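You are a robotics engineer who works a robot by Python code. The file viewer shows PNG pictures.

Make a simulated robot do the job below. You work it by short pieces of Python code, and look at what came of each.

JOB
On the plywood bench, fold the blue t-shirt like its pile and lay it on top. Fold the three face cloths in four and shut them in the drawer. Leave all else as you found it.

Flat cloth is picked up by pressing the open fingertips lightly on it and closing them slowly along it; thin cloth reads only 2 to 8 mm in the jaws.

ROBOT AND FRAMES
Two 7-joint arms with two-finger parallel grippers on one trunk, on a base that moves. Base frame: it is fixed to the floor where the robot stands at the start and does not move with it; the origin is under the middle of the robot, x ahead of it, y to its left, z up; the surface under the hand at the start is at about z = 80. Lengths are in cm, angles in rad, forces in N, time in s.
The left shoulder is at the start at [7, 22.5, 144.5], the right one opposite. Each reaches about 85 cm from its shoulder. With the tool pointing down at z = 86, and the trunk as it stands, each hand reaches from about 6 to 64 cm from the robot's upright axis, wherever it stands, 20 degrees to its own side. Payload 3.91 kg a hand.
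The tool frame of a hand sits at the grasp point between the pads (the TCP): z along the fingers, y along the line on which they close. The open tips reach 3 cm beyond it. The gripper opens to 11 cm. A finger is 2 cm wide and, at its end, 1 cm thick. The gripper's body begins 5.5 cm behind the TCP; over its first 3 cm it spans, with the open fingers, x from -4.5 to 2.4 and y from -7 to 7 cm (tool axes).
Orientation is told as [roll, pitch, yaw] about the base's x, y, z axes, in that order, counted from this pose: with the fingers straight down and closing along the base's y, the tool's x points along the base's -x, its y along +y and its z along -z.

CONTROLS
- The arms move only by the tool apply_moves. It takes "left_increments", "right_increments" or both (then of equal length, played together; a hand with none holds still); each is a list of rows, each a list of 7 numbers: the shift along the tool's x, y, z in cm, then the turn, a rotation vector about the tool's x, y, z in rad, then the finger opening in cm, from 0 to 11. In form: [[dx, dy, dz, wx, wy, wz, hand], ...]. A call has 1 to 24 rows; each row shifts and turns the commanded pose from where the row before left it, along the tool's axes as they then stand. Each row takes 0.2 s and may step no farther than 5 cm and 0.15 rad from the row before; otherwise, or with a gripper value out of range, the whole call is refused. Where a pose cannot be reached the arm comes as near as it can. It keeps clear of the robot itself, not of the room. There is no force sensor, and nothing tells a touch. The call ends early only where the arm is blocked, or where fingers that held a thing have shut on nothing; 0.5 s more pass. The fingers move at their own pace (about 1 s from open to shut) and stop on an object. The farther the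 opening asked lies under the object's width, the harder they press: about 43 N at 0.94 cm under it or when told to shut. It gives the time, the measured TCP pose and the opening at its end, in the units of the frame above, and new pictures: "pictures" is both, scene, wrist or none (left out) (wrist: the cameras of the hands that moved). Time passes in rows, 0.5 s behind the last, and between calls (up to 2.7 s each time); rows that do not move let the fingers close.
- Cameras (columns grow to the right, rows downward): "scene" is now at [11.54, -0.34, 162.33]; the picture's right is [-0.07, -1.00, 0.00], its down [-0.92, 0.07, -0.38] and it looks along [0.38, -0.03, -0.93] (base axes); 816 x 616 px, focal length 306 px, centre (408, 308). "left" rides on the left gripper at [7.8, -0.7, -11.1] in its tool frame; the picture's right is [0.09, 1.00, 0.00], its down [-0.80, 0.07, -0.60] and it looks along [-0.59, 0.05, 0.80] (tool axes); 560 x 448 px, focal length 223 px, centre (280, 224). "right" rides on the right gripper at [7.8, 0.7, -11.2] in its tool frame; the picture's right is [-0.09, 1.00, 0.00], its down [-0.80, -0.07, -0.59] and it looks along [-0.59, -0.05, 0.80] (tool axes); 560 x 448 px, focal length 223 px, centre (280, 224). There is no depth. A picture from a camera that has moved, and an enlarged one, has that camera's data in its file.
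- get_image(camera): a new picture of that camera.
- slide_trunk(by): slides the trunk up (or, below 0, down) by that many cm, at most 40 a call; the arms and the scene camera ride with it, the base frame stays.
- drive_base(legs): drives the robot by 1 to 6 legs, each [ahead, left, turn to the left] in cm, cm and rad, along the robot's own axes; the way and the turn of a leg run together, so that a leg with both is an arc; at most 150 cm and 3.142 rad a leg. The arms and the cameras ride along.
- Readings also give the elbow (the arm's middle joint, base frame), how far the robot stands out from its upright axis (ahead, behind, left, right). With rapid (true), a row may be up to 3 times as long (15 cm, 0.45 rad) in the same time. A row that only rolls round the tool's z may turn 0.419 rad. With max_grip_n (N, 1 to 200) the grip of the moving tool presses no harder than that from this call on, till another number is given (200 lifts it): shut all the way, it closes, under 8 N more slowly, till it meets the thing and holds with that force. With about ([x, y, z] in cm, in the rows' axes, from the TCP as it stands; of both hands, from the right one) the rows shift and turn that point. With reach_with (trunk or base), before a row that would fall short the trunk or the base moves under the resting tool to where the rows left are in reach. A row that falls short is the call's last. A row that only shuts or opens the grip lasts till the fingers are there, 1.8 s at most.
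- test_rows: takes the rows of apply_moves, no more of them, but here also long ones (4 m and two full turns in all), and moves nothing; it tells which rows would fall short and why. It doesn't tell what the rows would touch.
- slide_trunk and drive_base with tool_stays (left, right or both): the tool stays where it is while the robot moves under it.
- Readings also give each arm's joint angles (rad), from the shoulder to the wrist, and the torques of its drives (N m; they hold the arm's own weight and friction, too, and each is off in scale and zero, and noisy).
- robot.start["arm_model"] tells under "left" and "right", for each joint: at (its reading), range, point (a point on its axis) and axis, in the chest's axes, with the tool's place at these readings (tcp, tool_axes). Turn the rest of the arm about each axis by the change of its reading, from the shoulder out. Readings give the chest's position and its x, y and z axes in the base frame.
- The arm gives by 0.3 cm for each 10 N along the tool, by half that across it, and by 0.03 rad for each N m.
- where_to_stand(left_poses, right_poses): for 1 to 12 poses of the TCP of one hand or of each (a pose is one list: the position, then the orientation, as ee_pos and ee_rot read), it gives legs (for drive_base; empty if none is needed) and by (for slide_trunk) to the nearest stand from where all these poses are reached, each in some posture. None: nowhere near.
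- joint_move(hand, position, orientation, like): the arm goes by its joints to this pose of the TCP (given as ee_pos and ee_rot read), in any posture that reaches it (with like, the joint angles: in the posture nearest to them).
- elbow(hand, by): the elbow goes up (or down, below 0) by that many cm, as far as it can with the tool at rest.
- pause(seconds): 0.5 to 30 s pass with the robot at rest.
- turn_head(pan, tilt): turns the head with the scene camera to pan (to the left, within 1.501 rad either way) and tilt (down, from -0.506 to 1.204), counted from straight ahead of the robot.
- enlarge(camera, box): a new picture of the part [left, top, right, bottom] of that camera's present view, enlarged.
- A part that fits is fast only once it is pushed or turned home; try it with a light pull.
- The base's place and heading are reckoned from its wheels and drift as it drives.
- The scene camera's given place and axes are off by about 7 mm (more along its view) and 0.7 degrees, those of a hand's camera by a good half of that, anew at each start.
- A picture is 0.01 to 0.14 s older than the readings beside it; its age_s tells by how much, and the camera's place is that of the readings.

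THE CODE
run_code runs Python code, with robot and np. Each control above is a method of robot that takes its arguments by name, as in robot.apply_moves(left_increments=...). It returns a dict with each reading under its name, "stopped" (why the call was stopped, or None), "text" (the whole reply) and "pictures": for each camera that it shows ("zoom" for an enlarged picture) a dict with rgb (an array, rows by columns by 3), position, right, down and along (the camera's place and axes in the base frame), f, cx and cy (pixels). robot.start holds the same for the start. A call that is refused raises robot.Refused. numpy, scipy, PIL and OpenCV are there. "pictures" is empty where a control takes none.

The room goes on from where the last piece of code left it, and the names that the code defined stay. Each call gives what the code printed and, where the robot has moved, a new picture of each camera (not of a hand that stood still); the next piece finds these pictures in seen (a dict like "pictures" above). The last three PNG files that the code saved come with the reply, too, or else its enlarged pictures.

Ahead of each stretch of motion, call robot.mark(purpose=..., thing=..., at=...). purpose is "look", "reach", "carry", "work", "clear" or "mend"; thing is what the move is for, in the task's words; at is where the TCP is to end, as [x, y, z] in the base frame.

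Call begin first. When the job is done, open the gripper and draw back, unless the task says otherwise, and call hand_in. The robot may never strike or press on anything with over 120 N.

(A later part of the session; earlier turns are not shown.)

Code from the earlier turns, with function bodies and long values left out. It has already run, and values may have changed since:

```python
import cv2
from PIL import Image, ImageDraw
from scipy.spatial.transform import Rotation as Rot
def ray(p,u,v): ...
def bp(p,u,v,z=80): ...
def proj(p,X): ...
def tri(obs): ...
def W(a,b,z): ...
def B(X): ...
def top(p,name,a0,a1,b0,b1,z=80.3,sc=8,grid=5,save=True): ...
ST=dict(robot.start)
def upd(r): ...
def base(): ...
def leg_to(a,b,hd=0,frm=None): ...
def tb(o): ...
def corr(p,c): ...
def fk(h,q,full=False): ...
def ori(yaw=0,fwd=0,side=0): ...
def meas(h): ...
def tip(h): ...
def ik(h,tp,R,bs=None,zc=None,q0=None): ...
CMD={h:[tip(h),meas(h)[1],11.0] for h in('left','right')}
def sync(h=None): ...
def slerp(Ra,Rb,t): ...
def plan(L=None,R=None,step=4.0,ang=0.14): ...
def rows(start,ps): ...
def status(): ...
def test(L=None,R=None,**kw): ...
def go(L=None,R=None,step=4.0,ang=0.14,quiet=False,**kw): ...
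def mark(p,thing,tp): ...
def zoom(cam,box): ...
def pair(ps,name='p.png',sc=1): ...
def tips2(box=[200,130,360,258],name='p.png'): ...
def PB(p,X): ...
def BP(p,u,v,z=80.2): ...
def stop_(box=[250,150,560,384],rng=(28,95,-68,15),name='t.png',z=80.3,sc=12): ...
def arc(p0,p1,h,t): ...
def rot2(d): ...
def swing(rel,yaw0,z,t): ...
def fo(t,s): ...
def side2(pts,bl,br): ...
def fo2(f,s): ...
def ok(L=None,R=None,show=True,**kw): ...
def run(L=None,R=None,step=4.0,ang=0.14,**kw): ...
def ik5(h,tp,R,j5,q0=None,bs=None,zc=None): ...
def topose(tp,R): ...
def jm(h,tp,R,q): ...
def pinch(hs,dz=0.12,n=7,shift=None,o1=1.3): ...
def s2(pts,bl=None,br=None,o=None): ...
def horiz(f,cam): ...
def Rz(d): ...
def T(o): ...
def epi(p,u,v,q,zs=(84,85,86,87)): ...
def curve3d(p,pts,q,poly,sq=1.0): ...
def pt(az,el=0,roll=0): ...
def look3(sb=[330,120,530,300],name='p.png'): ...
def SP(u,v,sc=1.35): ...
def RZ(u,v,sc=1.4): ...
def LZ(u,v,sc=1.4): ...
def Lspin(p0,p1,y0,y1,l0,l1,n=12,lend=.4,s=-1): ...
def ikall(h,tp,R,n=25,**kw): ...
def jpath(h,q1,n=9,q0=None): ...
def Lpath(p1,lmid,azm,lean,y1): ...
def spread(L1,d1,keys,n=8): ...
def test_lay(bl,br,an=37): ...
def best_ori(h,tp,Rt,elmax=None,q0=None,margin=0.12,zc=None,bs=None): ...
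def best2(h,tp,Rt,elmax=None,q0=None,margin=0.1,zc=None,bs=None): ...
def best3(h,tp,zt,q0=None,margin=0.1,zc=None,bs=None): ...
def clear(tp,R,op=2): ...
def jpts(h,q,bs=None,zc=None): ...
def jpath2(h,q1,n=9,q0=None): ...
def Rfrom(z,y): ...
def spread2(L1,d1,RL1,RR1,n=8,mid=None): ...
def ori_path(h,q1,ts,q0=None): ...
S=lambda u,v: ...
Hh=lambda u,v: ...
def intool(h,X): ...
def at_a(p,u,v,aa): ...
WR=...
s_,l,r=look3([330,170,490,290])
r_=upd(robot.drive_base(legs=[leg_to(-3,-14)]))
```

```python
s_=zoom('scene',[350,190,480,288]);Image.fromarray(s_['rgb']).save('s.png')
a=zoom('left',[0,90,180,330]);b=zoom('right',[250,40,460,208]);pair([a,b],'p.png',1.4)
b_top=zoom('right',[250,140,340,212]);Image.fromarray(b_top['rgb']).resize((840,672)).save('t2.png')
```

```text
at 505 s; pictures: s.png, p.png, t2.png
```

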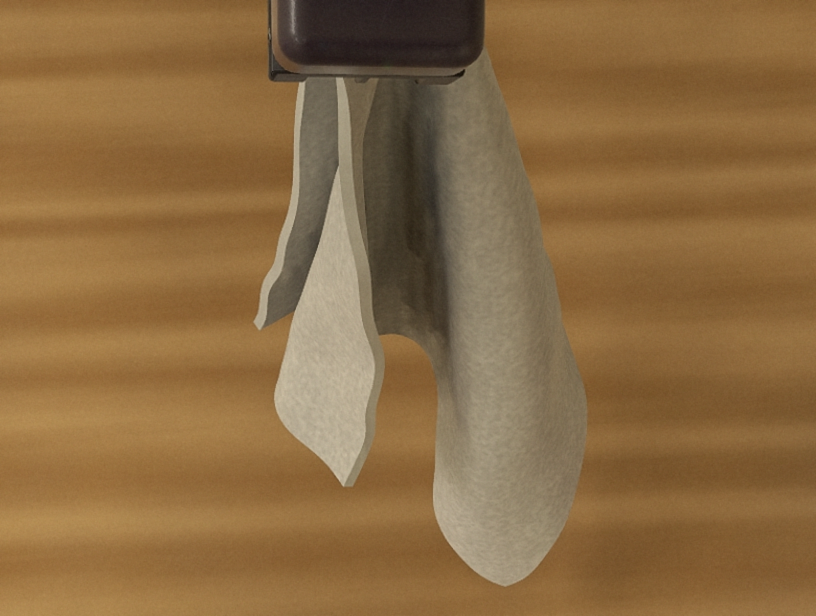

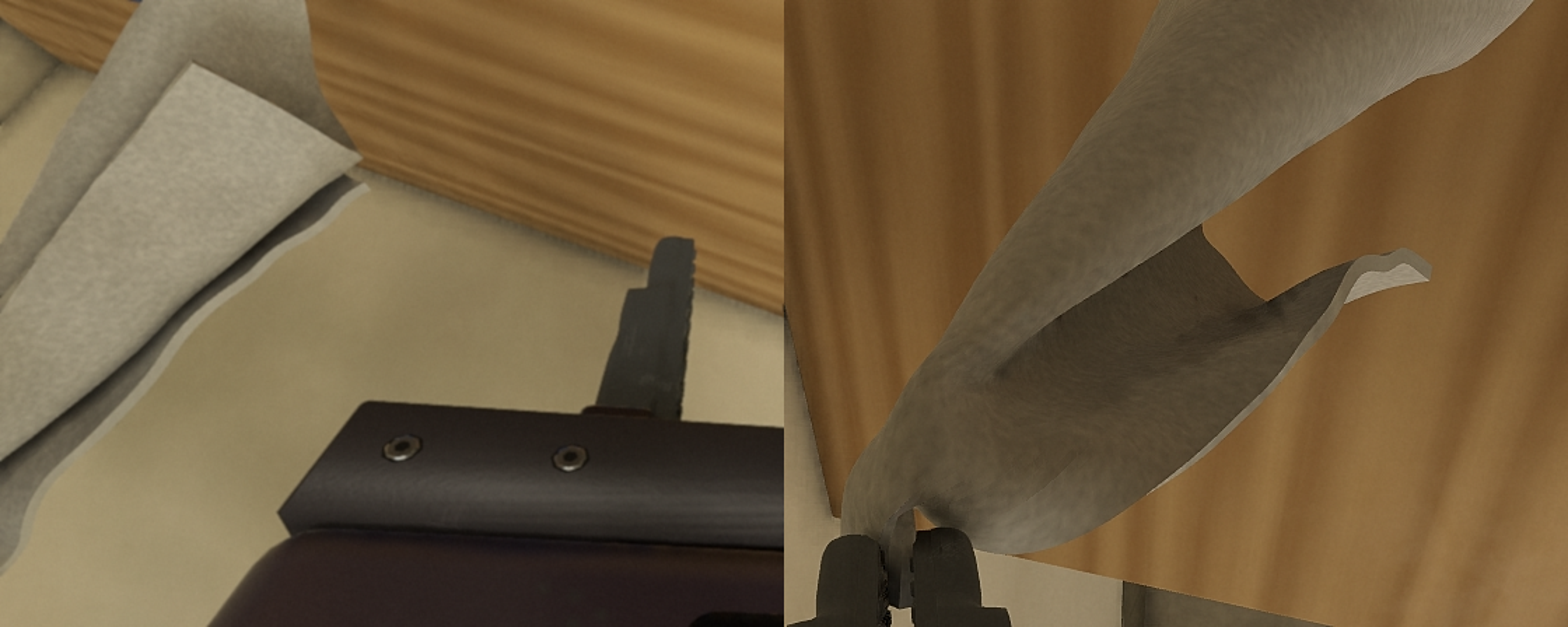

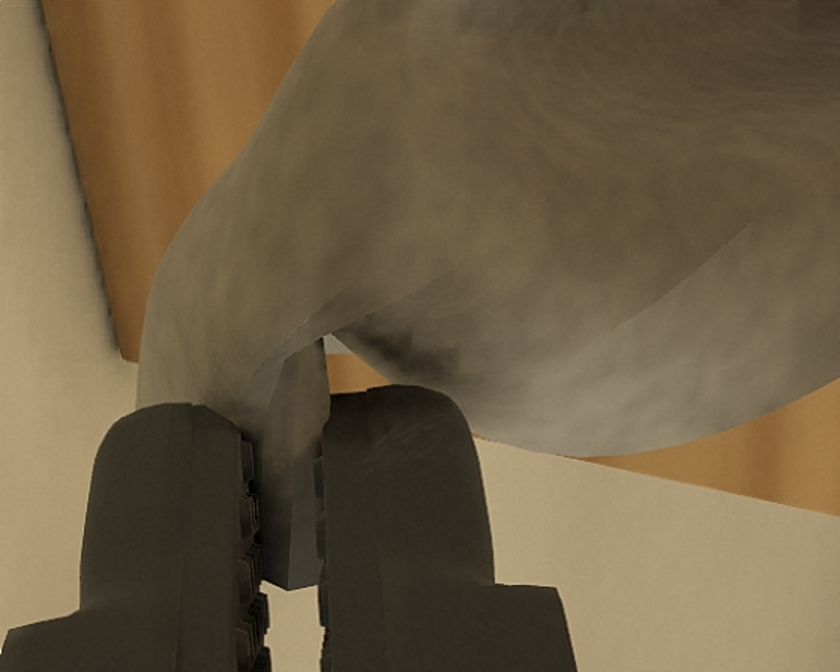

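```python
tb([(s_,347,485),(a,*LZ(192,63)),(b,*RZ(1429,276))])
tb([(s_,347,485),(a,*LZ(192,63))])
print('upper');curve3d(s_,[(362,455),(372,410),(378,360),(366,300),(355,230)],a,[(192,63),(150,115),(100,175),(50,235),(0,300)],1.4)
print('lower');curve3d(s_,[(325,455),(300,435),(277,405)],a,[(192,63),(250,93),(310,128),(360,158)],1.4)
print('far corner');tb([(s_,258,326),(a,*LZ(367,187))])
```

```text
[ 45.89 -15.96  96.12] [0.75 0.3  0.54]
[ 46.16 -16.5   95.74] [0.41 0.41]
upper
(362, 455) [ 47.12 -17.33  95.6 ] 0.00 [192.  63.]
(372, 410) [ 47.48 -17.74  98.31] 0.00 [152. 113.]
(378, 360) [ 47.7  -17.97 101.38] 0.02 [104. 170.]
(366, 300) [ 47.48 -17.48 105.58] 0.00 [ 35. 254.]
(355, 230) [ 48.11 -17.44 107.94] 0.53 [  0. 300.]
lower
(325, 455) [ 47.13 -15.86  95.79] 0.01 [216.  76.]
(300, 435) [ 48.19 -14.93  95.61] 0.01 [255.  96.]
(277, 405) [ 49.81 -14.09  95.35] 0.01 [300. 122.]
far corner
[ 53.83 -13.34  95.57] [0.34 0.34]
at 505 s; pictures: none, as the robot has not moved
```

```python
C3=np.array([46.1,-16.4,95.9])
for az in (15,8,0):
    LC=pt(az,-18);pre=C3-5*LC[:,2]-1.1*LC[:,0]
    way=[((40,-6,99),slerp(CMD['left'][1],LC,.65),2.6),(pre,LC,2.6)]
    good=ok(L=way);print(az,good,ok(L=way+[(pre+7*LC[:,2],LC,2.6)]))
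    if good: break
mark('reach','white face cloth',C3)
run(L=way)
s_=zoom('scene',[360,215,460,290]);Image.fromarray(s_['rgb']).save('s.png')
a=zoom('left',[200,70,380,250]);b=zoom('right',[330,40,460,144]);pair([a,b],'p.png',1.4)
```

```text
9 rows: left hand would fall short: row 9 (row 9: the arm would meet the robot's body; short by 1.0 cm and 0.017 rad; another posture of the arm reaches the last pose; with reach_with the robot looks for a place from which the rows are in reach)
11 rows: left hand would fall short: row 9 (row 9: the arm would meet the robot's body; short by 1.0 cm and 0.017 rad; another posture of the arm reaches the last pose; with reach_with the robot looks for a place from which the rows are in reach)
15 False False
8 True True
left tip [ 41.42 -16.8   98.61] err [-0.3   0.21  0.12] rot err 0.006 open 2.55 q [ 0.   -0.03 -1.27  1.31  1.35 -0.26  0.23] tq [ 4.85 -5.35 -1.17  8.36  0.33  1.37 -0.05]
right tip [ 51.33 -16.88 119.26] err [-0.25  0.2   0.11] rot err 0.004 open 0.44 q [ 1.48  0.45 -1.46  1.88 -1.46 -0.65  1.39] tq [11.25  0.26  6.85  1.06  0.53 -0.79 -0.14]
base [ -2.61 -14.08  -0.  ] chest z 144.42 t 510.5
at 511 s; pictures: scene, left, s.png, p.png
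```

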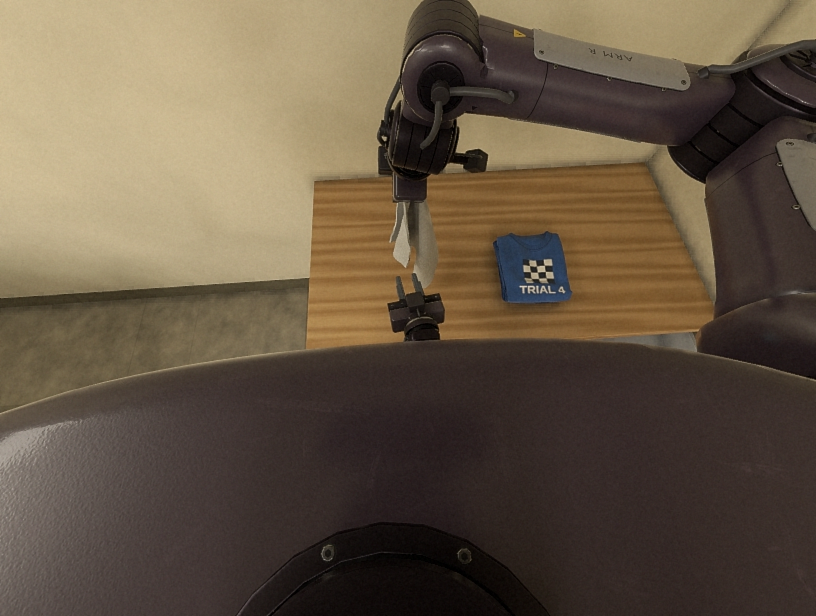

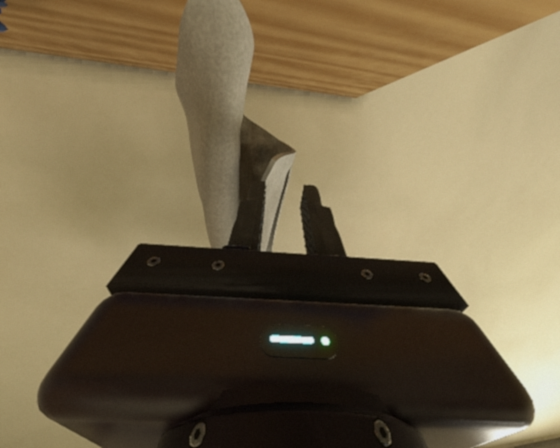

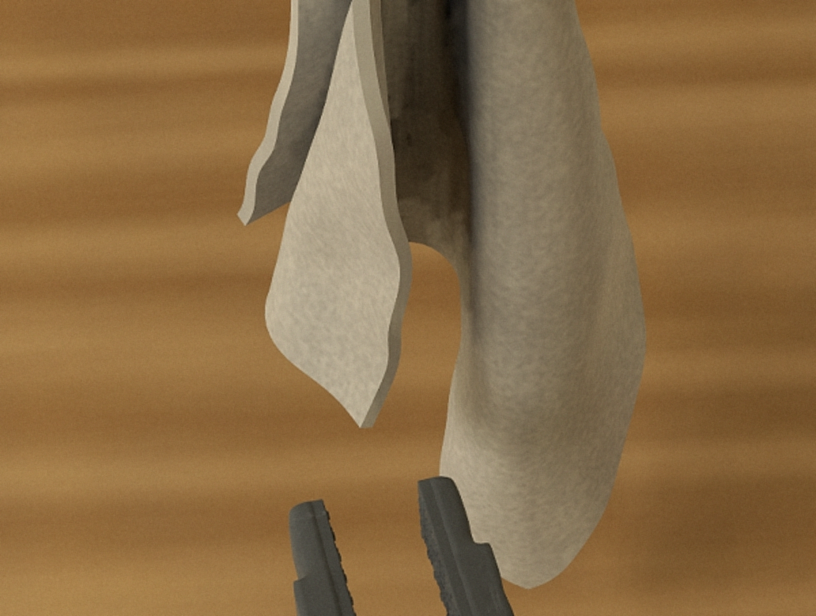

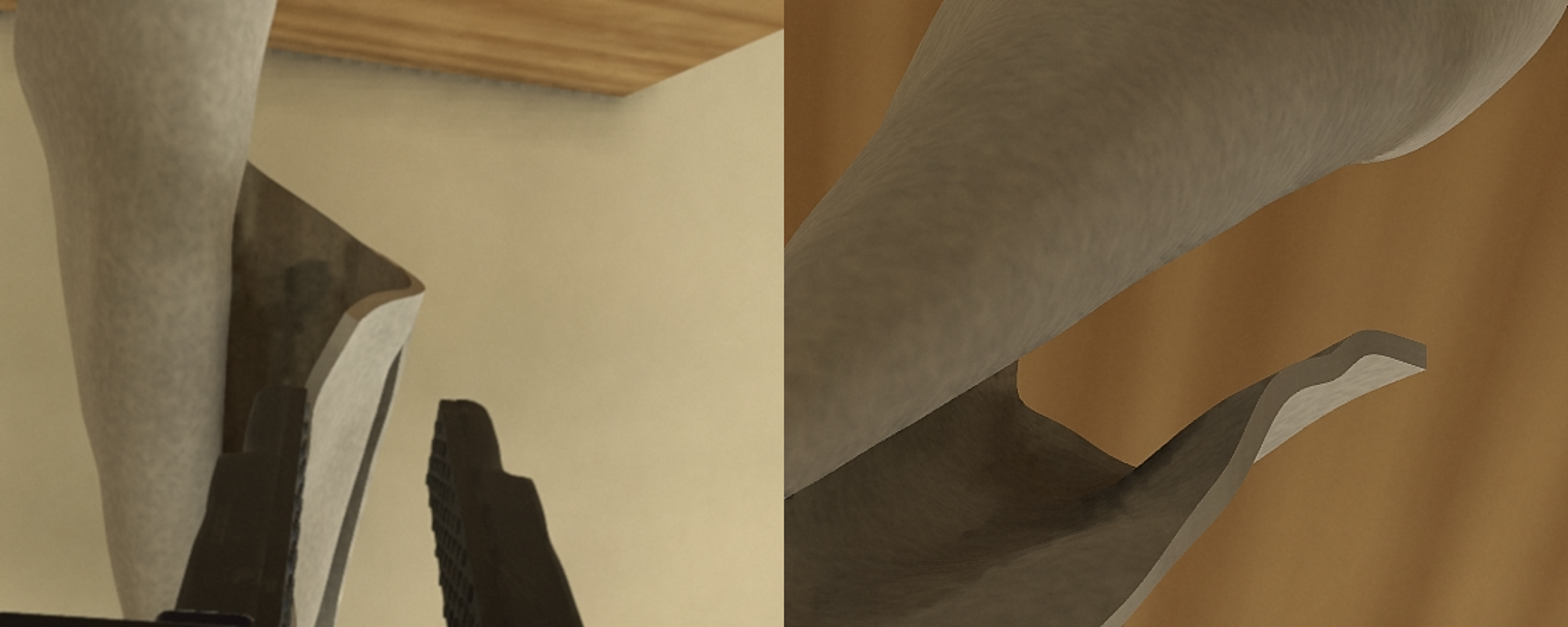

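```python
tb([(s_,366,427),(a,*LZ(352,316)),(b,*RZ(1426,357))]);tb([(s_,366,427),(a,*LZ(352,316))]);tb([(a,*LZ(352,316)),(b,*RZ(1426,357))])
print('upper');curve3d(s_,[(385,385),(395,335),(405,275)],a,[(352,316),(330,352),(312,392),(303,440)],1.4)
print('lower');curve3d(s_,[(335,395),(300,368),(270,335)],a,[(352,316),(372,300),(400,293),(422,289)],1.4)
```

```text
[ 45.09 -16.82  96.42] [0.31 0.2  0.46]
[ 45.34 -16.59  96.45] [0.02 0.02]
[ 44.88 -16.94  96.35] [0.3 0.3]
upper
(385, 385) [ 45.84 -17.22  97.99] 0.00 [320. 375.]
(395, 335) [ 46.4  -17.51  99.8 ] 0.04 [303. 440.]
(405, 275) [ 48.11 -17.62 100.18] 0.34 [303. 440.]
lower
(335, 395) [ 46.74 -15.75  96.04] 0.01 [376. 299.]
(300, 368) [ 47.89 -14.75  95.82] 0.01 [404. 292.]
(270, 335) [ 49.2 -13.9  95.7] 0.00 [422. 289.]
at 511 s; pictures: none, as the robot has not moved
```

```python
sync()
LC=Rfrom(pt(9,-16)[:,2],(-0.1,0.97,0.22));g=np.array([47.1,-16.25,97.05])
mark('reach','white face cloth',g)
run(L=[(g-3.5*LC[:,2],LC,2.6,2),(g,LC,2.6,3)])
s_=zoom('scene',[370,230,450,290]);a=zoom('left',[225,120,345,240]);pair([cv2.resize(s_['rgb'],(594,448)),a],'p.png',1.35)
```

```text
left tip [ 47.2  -16.23  97.04] err [ 0.1   0.02 -0.01] rot err 0.008 open 2.55 q [ 0.05 -0.11 -1.11  1.13  1.2  -0.16  0.09] tq [ 5.61 -5.59 -0.93  8.59  0.58  1.53 -0.08]
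right tip [ 51.33 -16.96 119.25] err [-0.   -0.09 -0.01] rot err 0.000 open 0.44 q [ 1.48  0.45 -1.46  1.88 -1.46 -0.65  1.4 ] tq [11.54  0.26  7.03  0.91  0.44 -0.71 -0.12]
base [ -2.61 -14.08  -0.  ] chest z 144.37 t 513.5
at 514 s; pictures: scene, left, p.png
```

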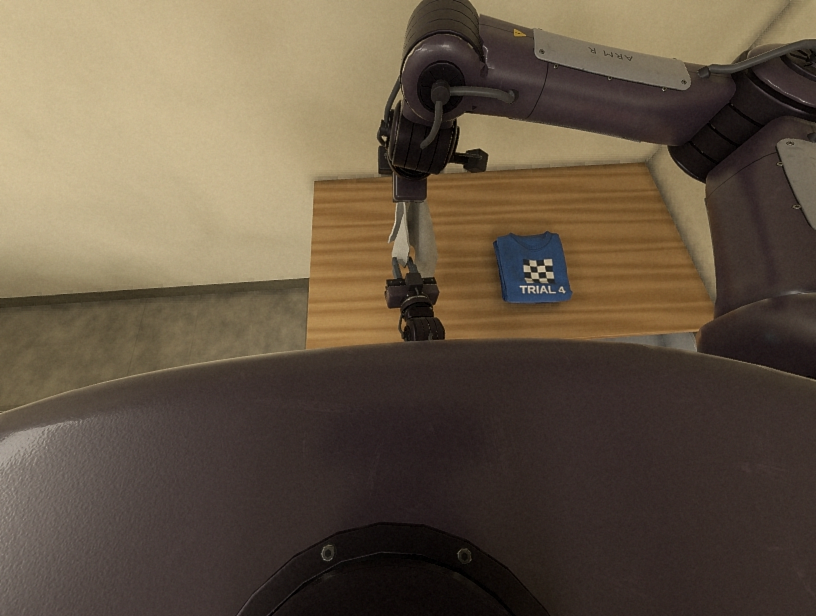

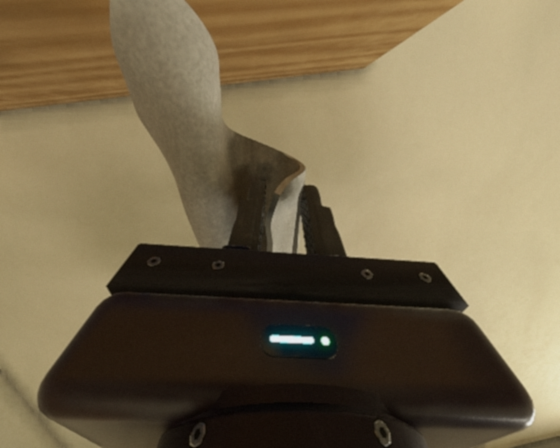

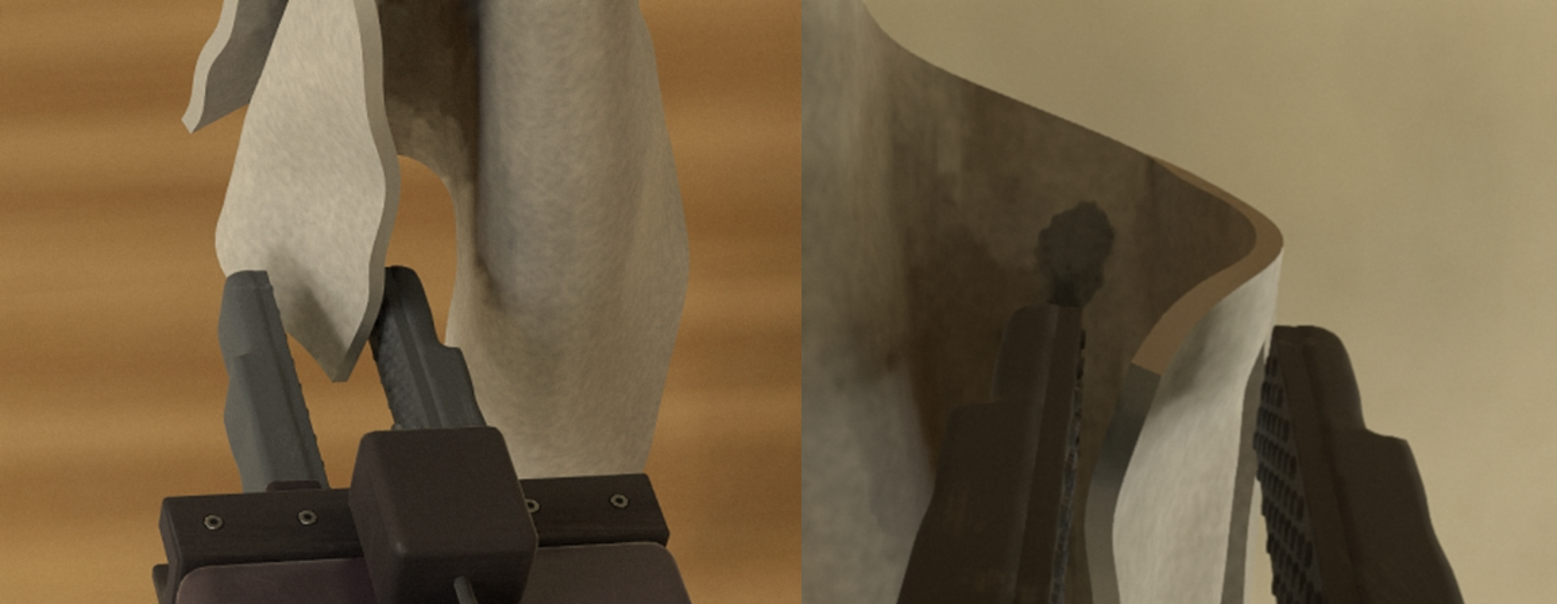

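```python
go(L=[(g+0.35*LC[:,2],LC,2.0,1),(None,None,0,1)])
def spread3(R1,d1,RR_list,RL1,n=8):
    L0=CMD['left'][0].copy();R0=CMD['right'][0].copy();RL0=CMD['left'][1].copy()
    wl=[];wr=[];v0=L0-R0;d0=np.linalg.norm(v0);u0=v0/d0;u1=np.array([0,1.,0]);om=np.arccos(u0@u1)
    for i,t in enumerate(np.linspace(0,1,n+1)[1:]):
        u=(np.sin((1-t)*om)*u0+np.sin(t*om)*u1)/np.sin(om)
        pr=R0+(np.array(R1)-R0)*np.array([t**1.5,t,t**1.5]);pl=pr+u*(d0+(d1-d0)*t-1.0*np.sin(np.pi*t))
        wr.append((pr,RR_list[i],0));wl.append((pl,slerp(RL0,RL1,t),0))
    return wl,wr
R1=(38,-27,110.5);q0=np.array(ST['right_joint angles']);Rc=Rot.from_euler('z',base()[2]).as_matrix()
for RR1 in [ori(-90,35),ori(-70,35),ori(-60,35,25)]:
    qR,e=ik('right',R1,RR1,q0=[-0.2,0.3,-0.2,2.0,0,-1.3,2.5]);print(qR,round(e,2))
    Rs=[Rc@fk('right',q0+(qR-q0)*t)[1] for t in np.linspace(0,1,9)[1:]];Rs[-1]=RR1
    print([tuple(np.round(R_[:,2],2).tolist()) for R_ in Rs])
    wl,wr=spread3(R1,24,Rs,ori(-90,15));print(ok(wl,wr))
```

```text
left tip [ 47.62 -16.18  96.89] err [ 0.19  0.02 -0.07] rot err 0.006 open 0.27 q [ 0.06 -0.11 -1.1   1.12  1.19 -0.16  0.09] tq [ 6.69 -5.4  -0.79  8.33  0.63  1.41 -0.15]
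right tip [ 51.3  -16.96 119.26] err [-0.02 -0.09  0.  ] rot err 0.000 open 0.44 q [ 1.48  0.45 -1.46  1.88 -1.46 -0.65  1.4 ] tq [11.4   0.1   7.06  0.56  0.52 -0.75 -0.19]
base [ -2.61 -14.08  -0.  ] chest z 144.37 t 515.0
[-0.14  0.62 -0.54  2.4  -0.19 -1.47  2.56] 0.0
[(0.57, 0.25, -0.78), (0.57, 0.38, -0.73), (0.6, 0.43, -0.67), (0.64, 0.42, -0.64), (0.68, 0.36, -0.64), (0.69, 0.26, -0.68), (0.66, 0.13, -0.74), (0.57, 0.0, -0.82)]
True
[-0.15  0.59 -0.49  2.4  -0.32 -1.47  2.29] 0.0
[(0.56, 0.25, -0.79), (0.57, 0.37, -0.74), (0.59, 0.43, -0.68), (0.63, 0.42, -0.65), (0.67, 0.36, -0.65), (0.68, 0.26, -0.68), (0.65, 0.14, -0.75), (0.57, 0.0, -0.82)]
True
[-0.28  0.77 -0.1   2.38 -0.91 -0.72  2.75] 0.0
[(0.49, 0.24, -0.84), (0.42, 0.38, -0.82), (0.4, 0.48, -0.78), (0.4, 0.54, -0.74), (0.43, 0.55, -0.71), (0.48, 0.53, -0.7), (0.52, 0.47, -0.71), (0.56, 0.4, -0.73)]
True
at 516 s; pictures: scene, left
```

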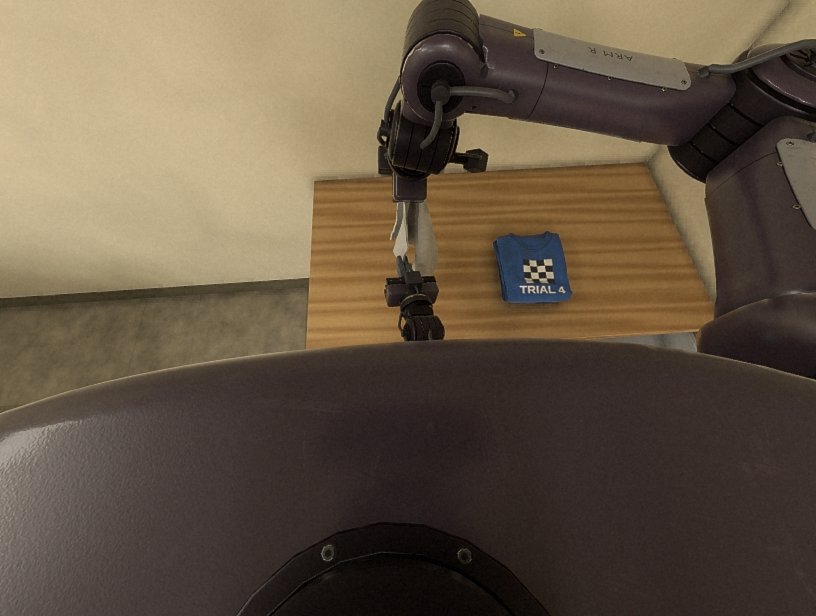

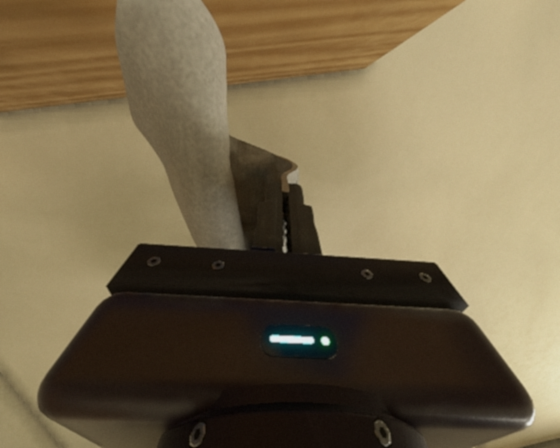

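```python
RR1=ori(-90,35);qR,e=ik('right',R1,RR1,q0=[-0.2,0.3,-0.2,2.0,0,-1.3,2.5])
Rs=[Rc@fk('right',q0+(qR-q0)*t)[1] for t in np.linspace(0,1,9)[1:]];Rs[-1]=RR1
az=[round(np.degrees(np.arctan2(-R_[1,0],-R_[0,0]))) for R_ in Rs];print(az)
assert all(np.diff(az)<0)
wl,wr=spread3(R1,24,Rs,ori(-90,15))
mark('work','white face cloth',R1)
run(wl,wr)
s_,l,r=look3([290,200,500,360]);pair([l,r],'p.png',1.4)
```

```text
[80, 62, 32, -2, -29, -50, -70, -90]
left tip [ 38.13  -2.85 110.39] err [ 0.13  0.15 -0.11] rot err 0.006 open 0.27 q [-0.14 -0.14 -0.18  2.23 -0.63 -1.91 -0.86] tq [ 6.06 -2.46 -2.45  8.26 -0.09  0.41 -0.13]
right tip [ 37.99 -27.   110.53] err [-0.01 -0.    0.03] rot err 0.004 open 0.44 q [-0.17  0.46 -0.35  2.39 -0.77 -1.5   2.91] tq [ 4.25  0.95  1.79  7.    0.9   0.2  -0.06]
base [ -2.61 -14.08  -0.  ] chest z 144.43 t 522.0
at 522 s; pictures: scene, right, left, s.png, p.png
```

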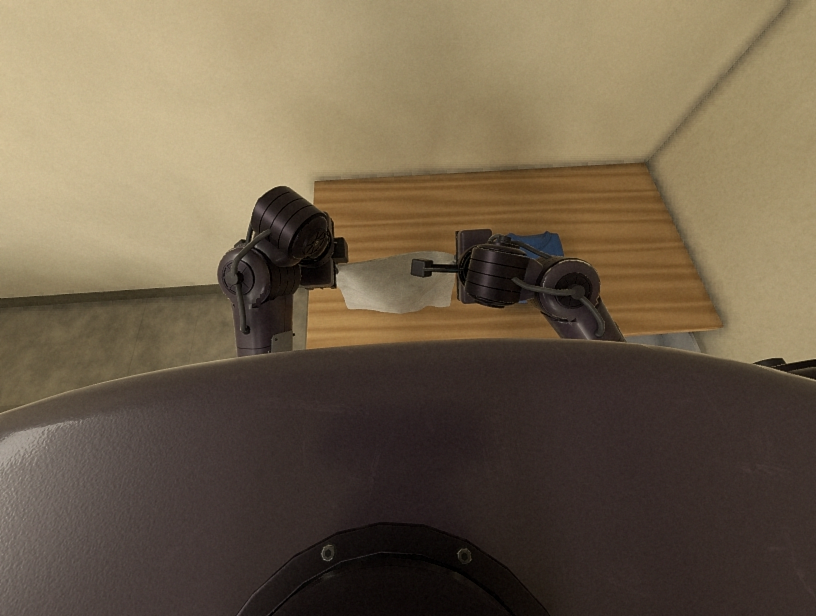

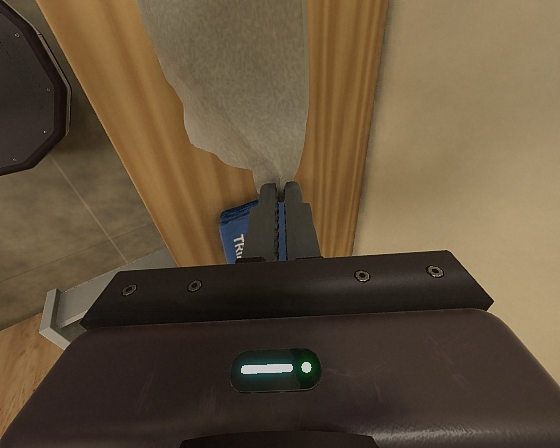

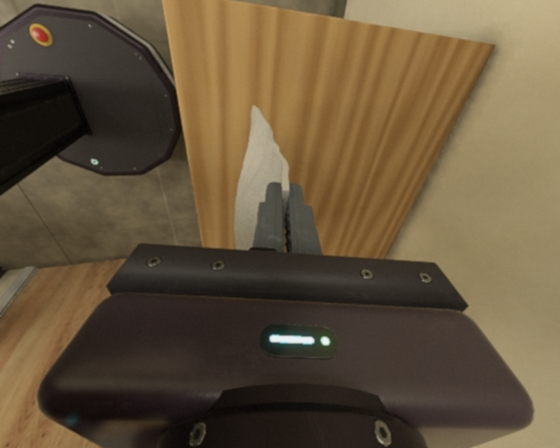

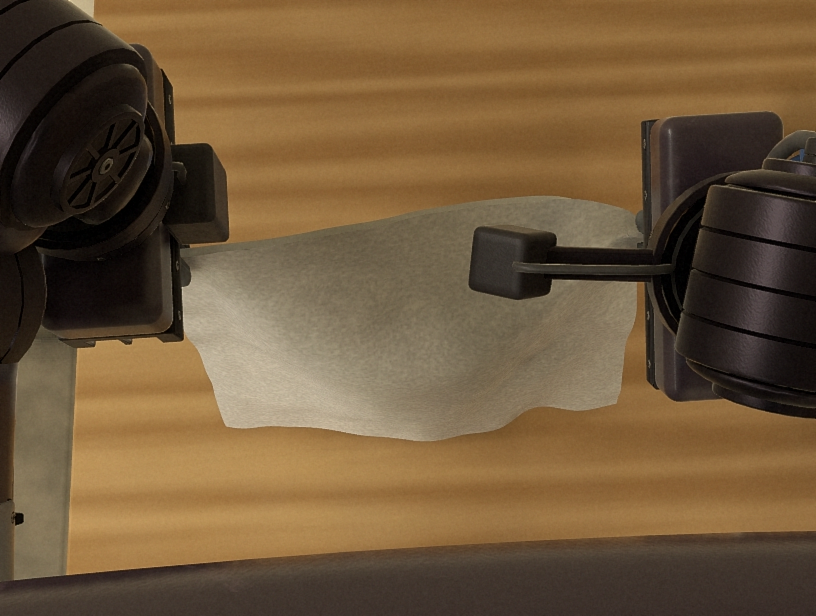

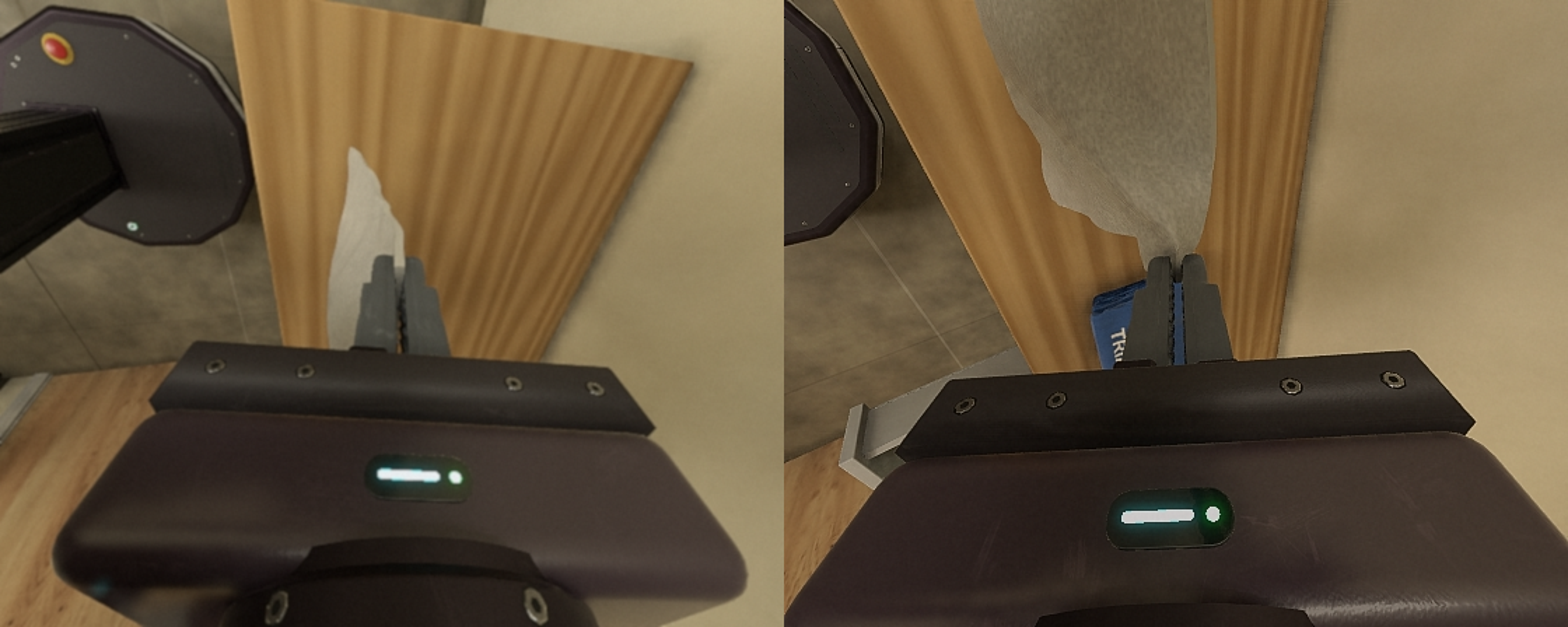

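```python
print(BP(s_,226,427,84),BP(s_,616,404,85.5),BP(s_,430,440,83.5))
bl,br=-2.4,-27.5
L_=[((44,bl,106.3),ori(-90,17),0),((53.5,bl,95),ori(-90,20),0)]
R_=[((44,br,105.2),ori(-90,30),0),((53.5,br,93.6),ori(-90,25),0)]
mark('work','white face cloth',R_[-1][0])
run(L_,R_,step=2.5)
s_=stop_([280,190,500,356],(28,62,-40,14),'t.png',z=80.4,sc=16)
l=robot.get_image(camera='left')['pictures']['left'];r=robot.get_image(camera='right')['pictures']['right'];pair([l,r],'p.png',1.4)
```

```text
[39.77 -0.49 84.  ] [ 38.94 -28.19  85.5 ] [ 37.93 -14.94  83.5 ]
left tip [53.74 -2.39 94.81] err [ 0.24  0.01 -0.19] rot err 0.006 open 0.27 q [ 0.26  0.18 -0.4   1.46 -0.47 -1.27 -0.7 ] tq [12.64 -0.55  2.17  9.49  0.39  0.41 -0.16]
right tip [ 53.54 -27.51  93.66] err [ 0.04 -0.01  0.06] rot err 0.003 open 0.41 q [ 0.25  0.33 -0.52  1.5  -0.43 -1.13  2.55] tq [8.31 0.74 3.04 7.77 0.73 0.22 0.  ]
base [ -2.61 -14.08  -0.  ] chest z 144.45 t 525.8
at 526 s; pictures: scene, right, left, t.png, p.png
```

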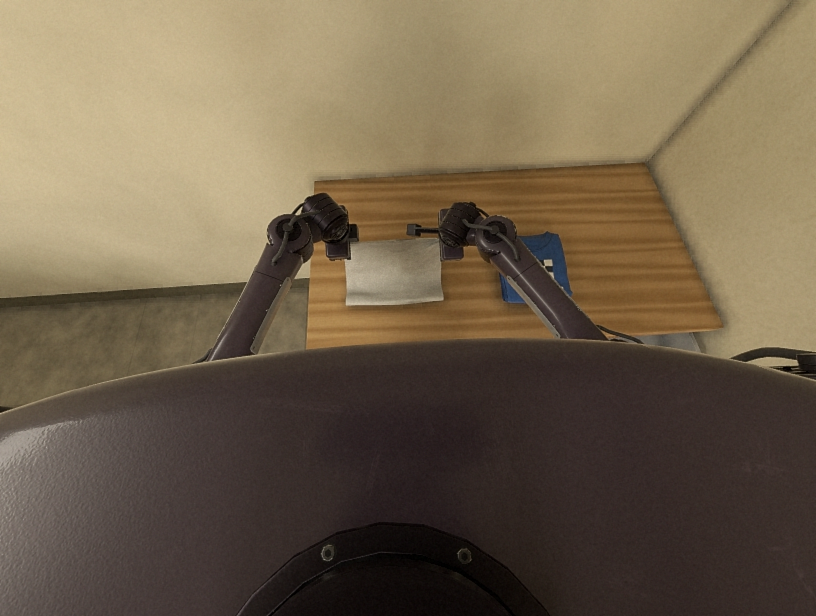

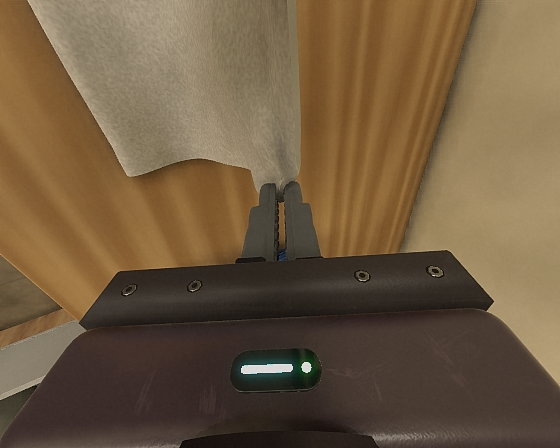

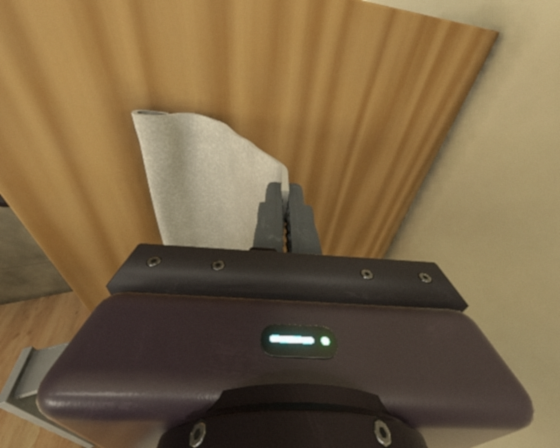

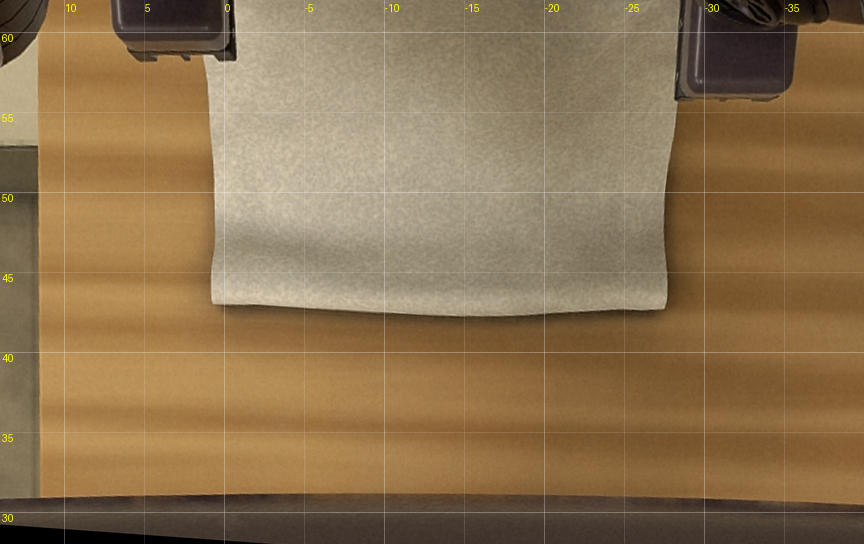

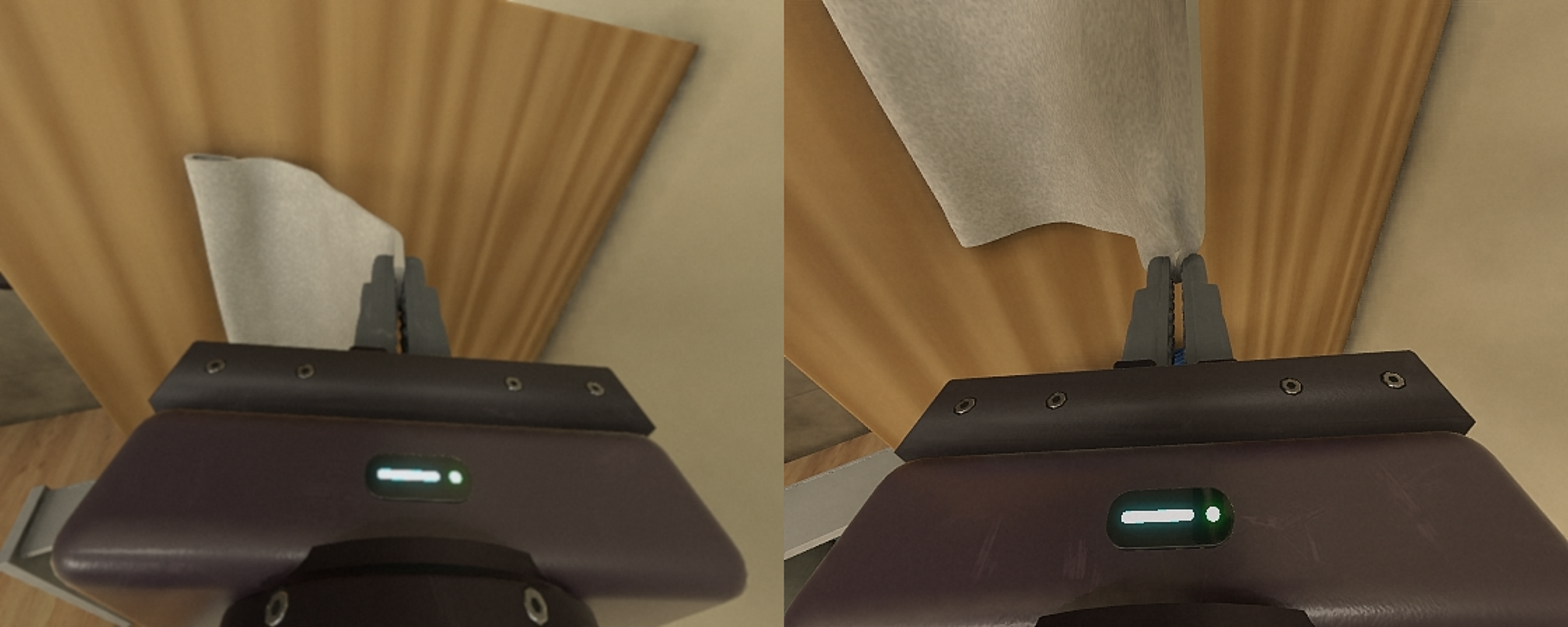

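```python
a=zoom('left',[115,90,235,186]);Image.fromarray(a['rgb']).resize((840,672)).save('p.png')
```

```text
at 526 s; pictures: p.png
```

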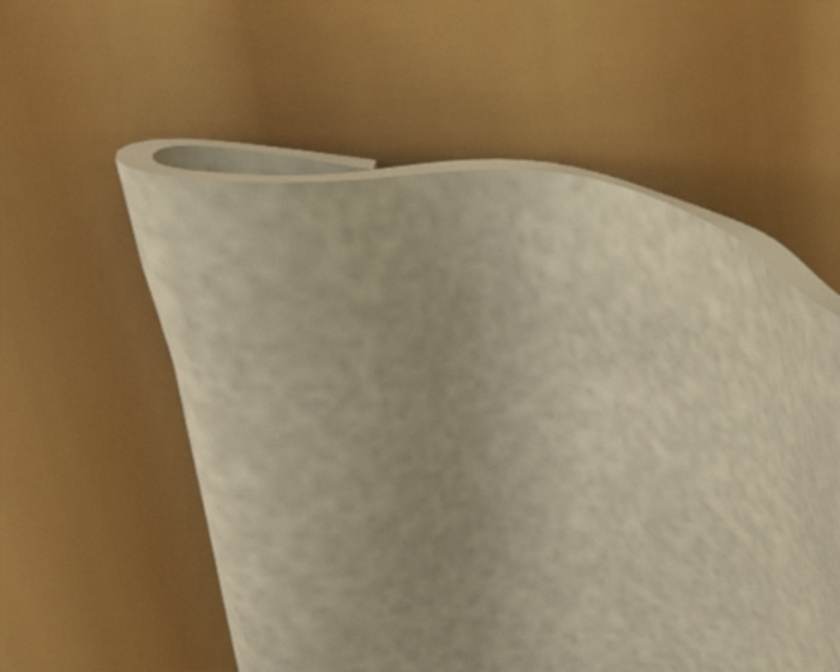

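```python
for a0 in (32,33.5,35):
    L_=[((45,bl,103),ori(-90,15),0),((a0,bl,108.3),ori(-90,8),0)]
    R_=[((45,br,101.6),ori(-90,22),0),((a0,br,106.8),ori(-85,18),0)]
    good=ok(L_,R_,step=2.5);print(a0,good)
    if good: break
if good:
    mark('mend','white face cloth',R_[-1][0])
    go(L_,R_,step=2.5)
    l=robot.get_image(camera='left')['pictures']['left'];r=robot.get_image(camera='right')['pictures']['right'];pair([l,r],'p.png',1.4)
```

```text
32 True
left tip [ 32.    -2.31 108.23] err [ 0.    0.09 -0.07] rot err 0.004 open 0.27 q [-0.3  -0.14 -0.19  2.32 -0.58 -1.96 -0.91] tq [ 3.93 -2.32 -1.78  8.15  0.04  0.15 -0.13]
right tip [ 31.84 -27.52 106.94] err [-0.16 -0.02  0.14] rot err 0.003 open 0.41 q [-0.42  0.   -0.14  2.39 -0.79 -1.7   2.38] tq [ 2.38 -1.14 -0.46  7.3   0.44  0.14 -0.11]
base [ -2.61 -14.08  -0.  ] chest z 144.4 t 529.5
at 530 s; pictures: scene, right, left, p.png
```

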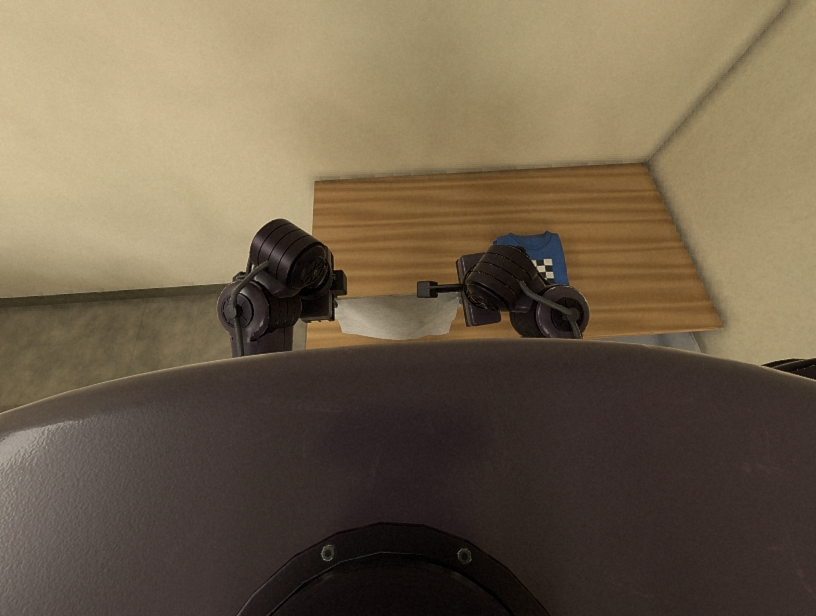

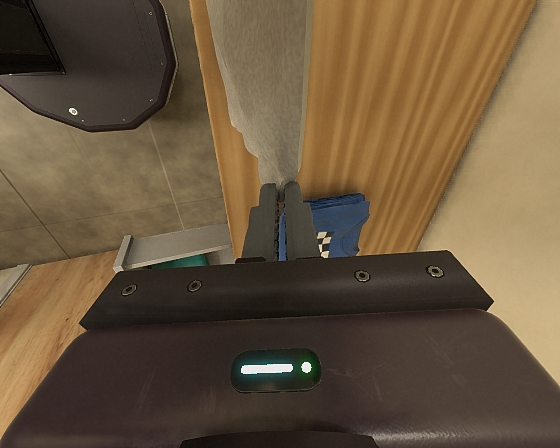

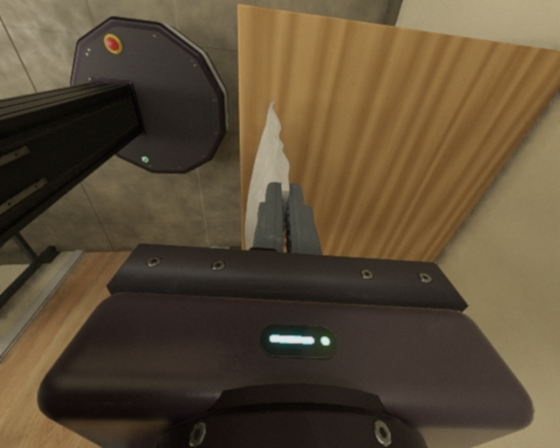

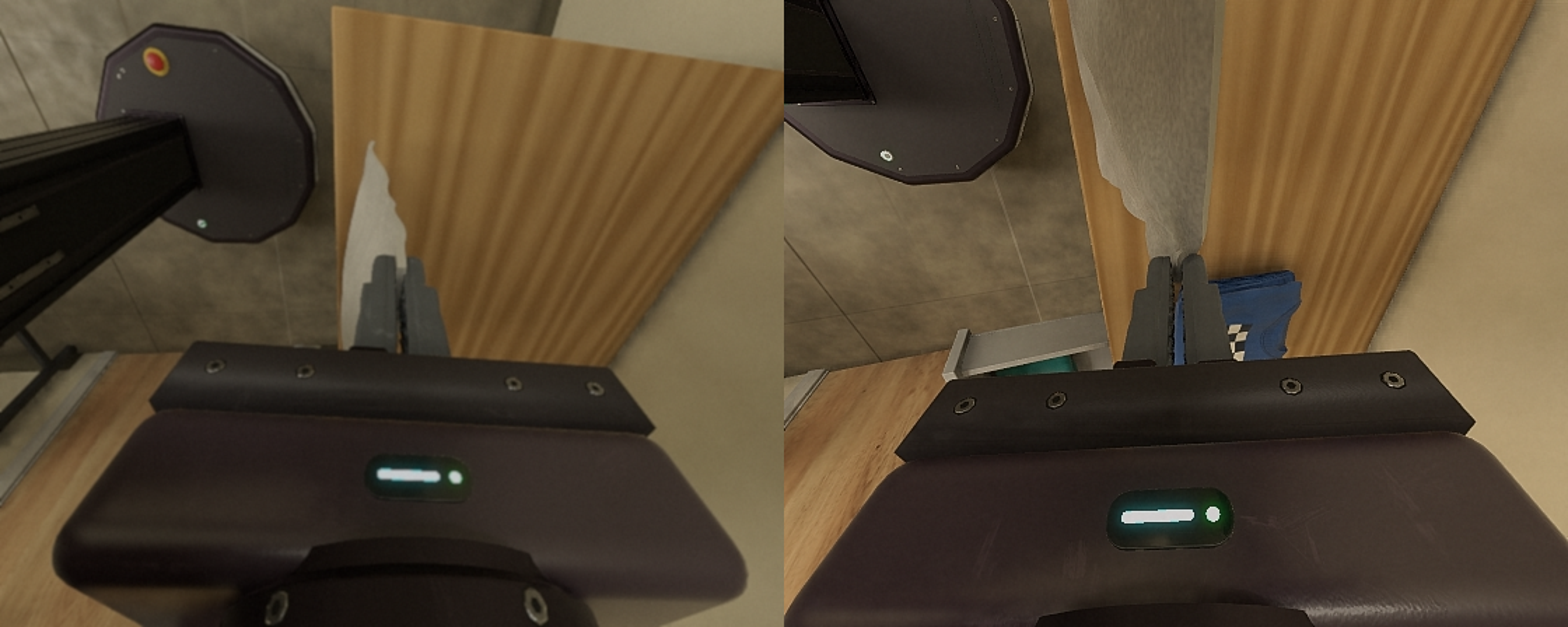

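```python
L_=[((27,bl,107),ori(-90,12),0),((26,bl,103.8),ori(-90,12),0,2),((33,bl,103.4),ori(-90,12),0),((43,bl,101),ori(-90,15),0),((52.5,bl,95),ori(-90,20),0)]
R_=[((27,br,105.5),ori(-85,16),0),((26,br,102.3),ori(-85,16),0,2),((33,br,101.9),ori(-87,16),0),((43,br,99.5),ori(-90,18),0),((52.5,br,93.6),ori(-90,22),0)]
mark('mend','white face cloth',R_[-1][0])
run(L_,R_,step=2.5)
s_=stop_([280,190,500,356],(28,62,-40,14),'t.png',z=80.4,sc=16)
l=robot.get_image(camera='left')['pictures']['left'];r=robot.get_image(camera='right')['pictures']['right'];pair([l,r],'p.png',1.4)
```

```text
left tip [52.64 -2.43 94.91] err [ 0.14 -0.03 -0.09] rot err 0.010 open 0.27 q [ 0.23  0.18 -0.39  1.5  -0.48 -1.29 -0.69] tq [12.23 -0.65  2.12  9.75  0.41  0.53 -0.05]
right tip [ 52.4  -27.51  93.64] err [-0.1  -0.01  0.04] rot err 0.004 open 0.41 q [ 0.22  0.28 -0.44  1.51 -0.5  -1.2   2.53] tq [8.3  0.79 2.64 7.87 0.65 0.25 0.02]
base [ -2.61 -14.08  -0.  ] chest z 144.39 t 534.0
at 535 s; pictures: scene, right, left, t.png, p.png
```

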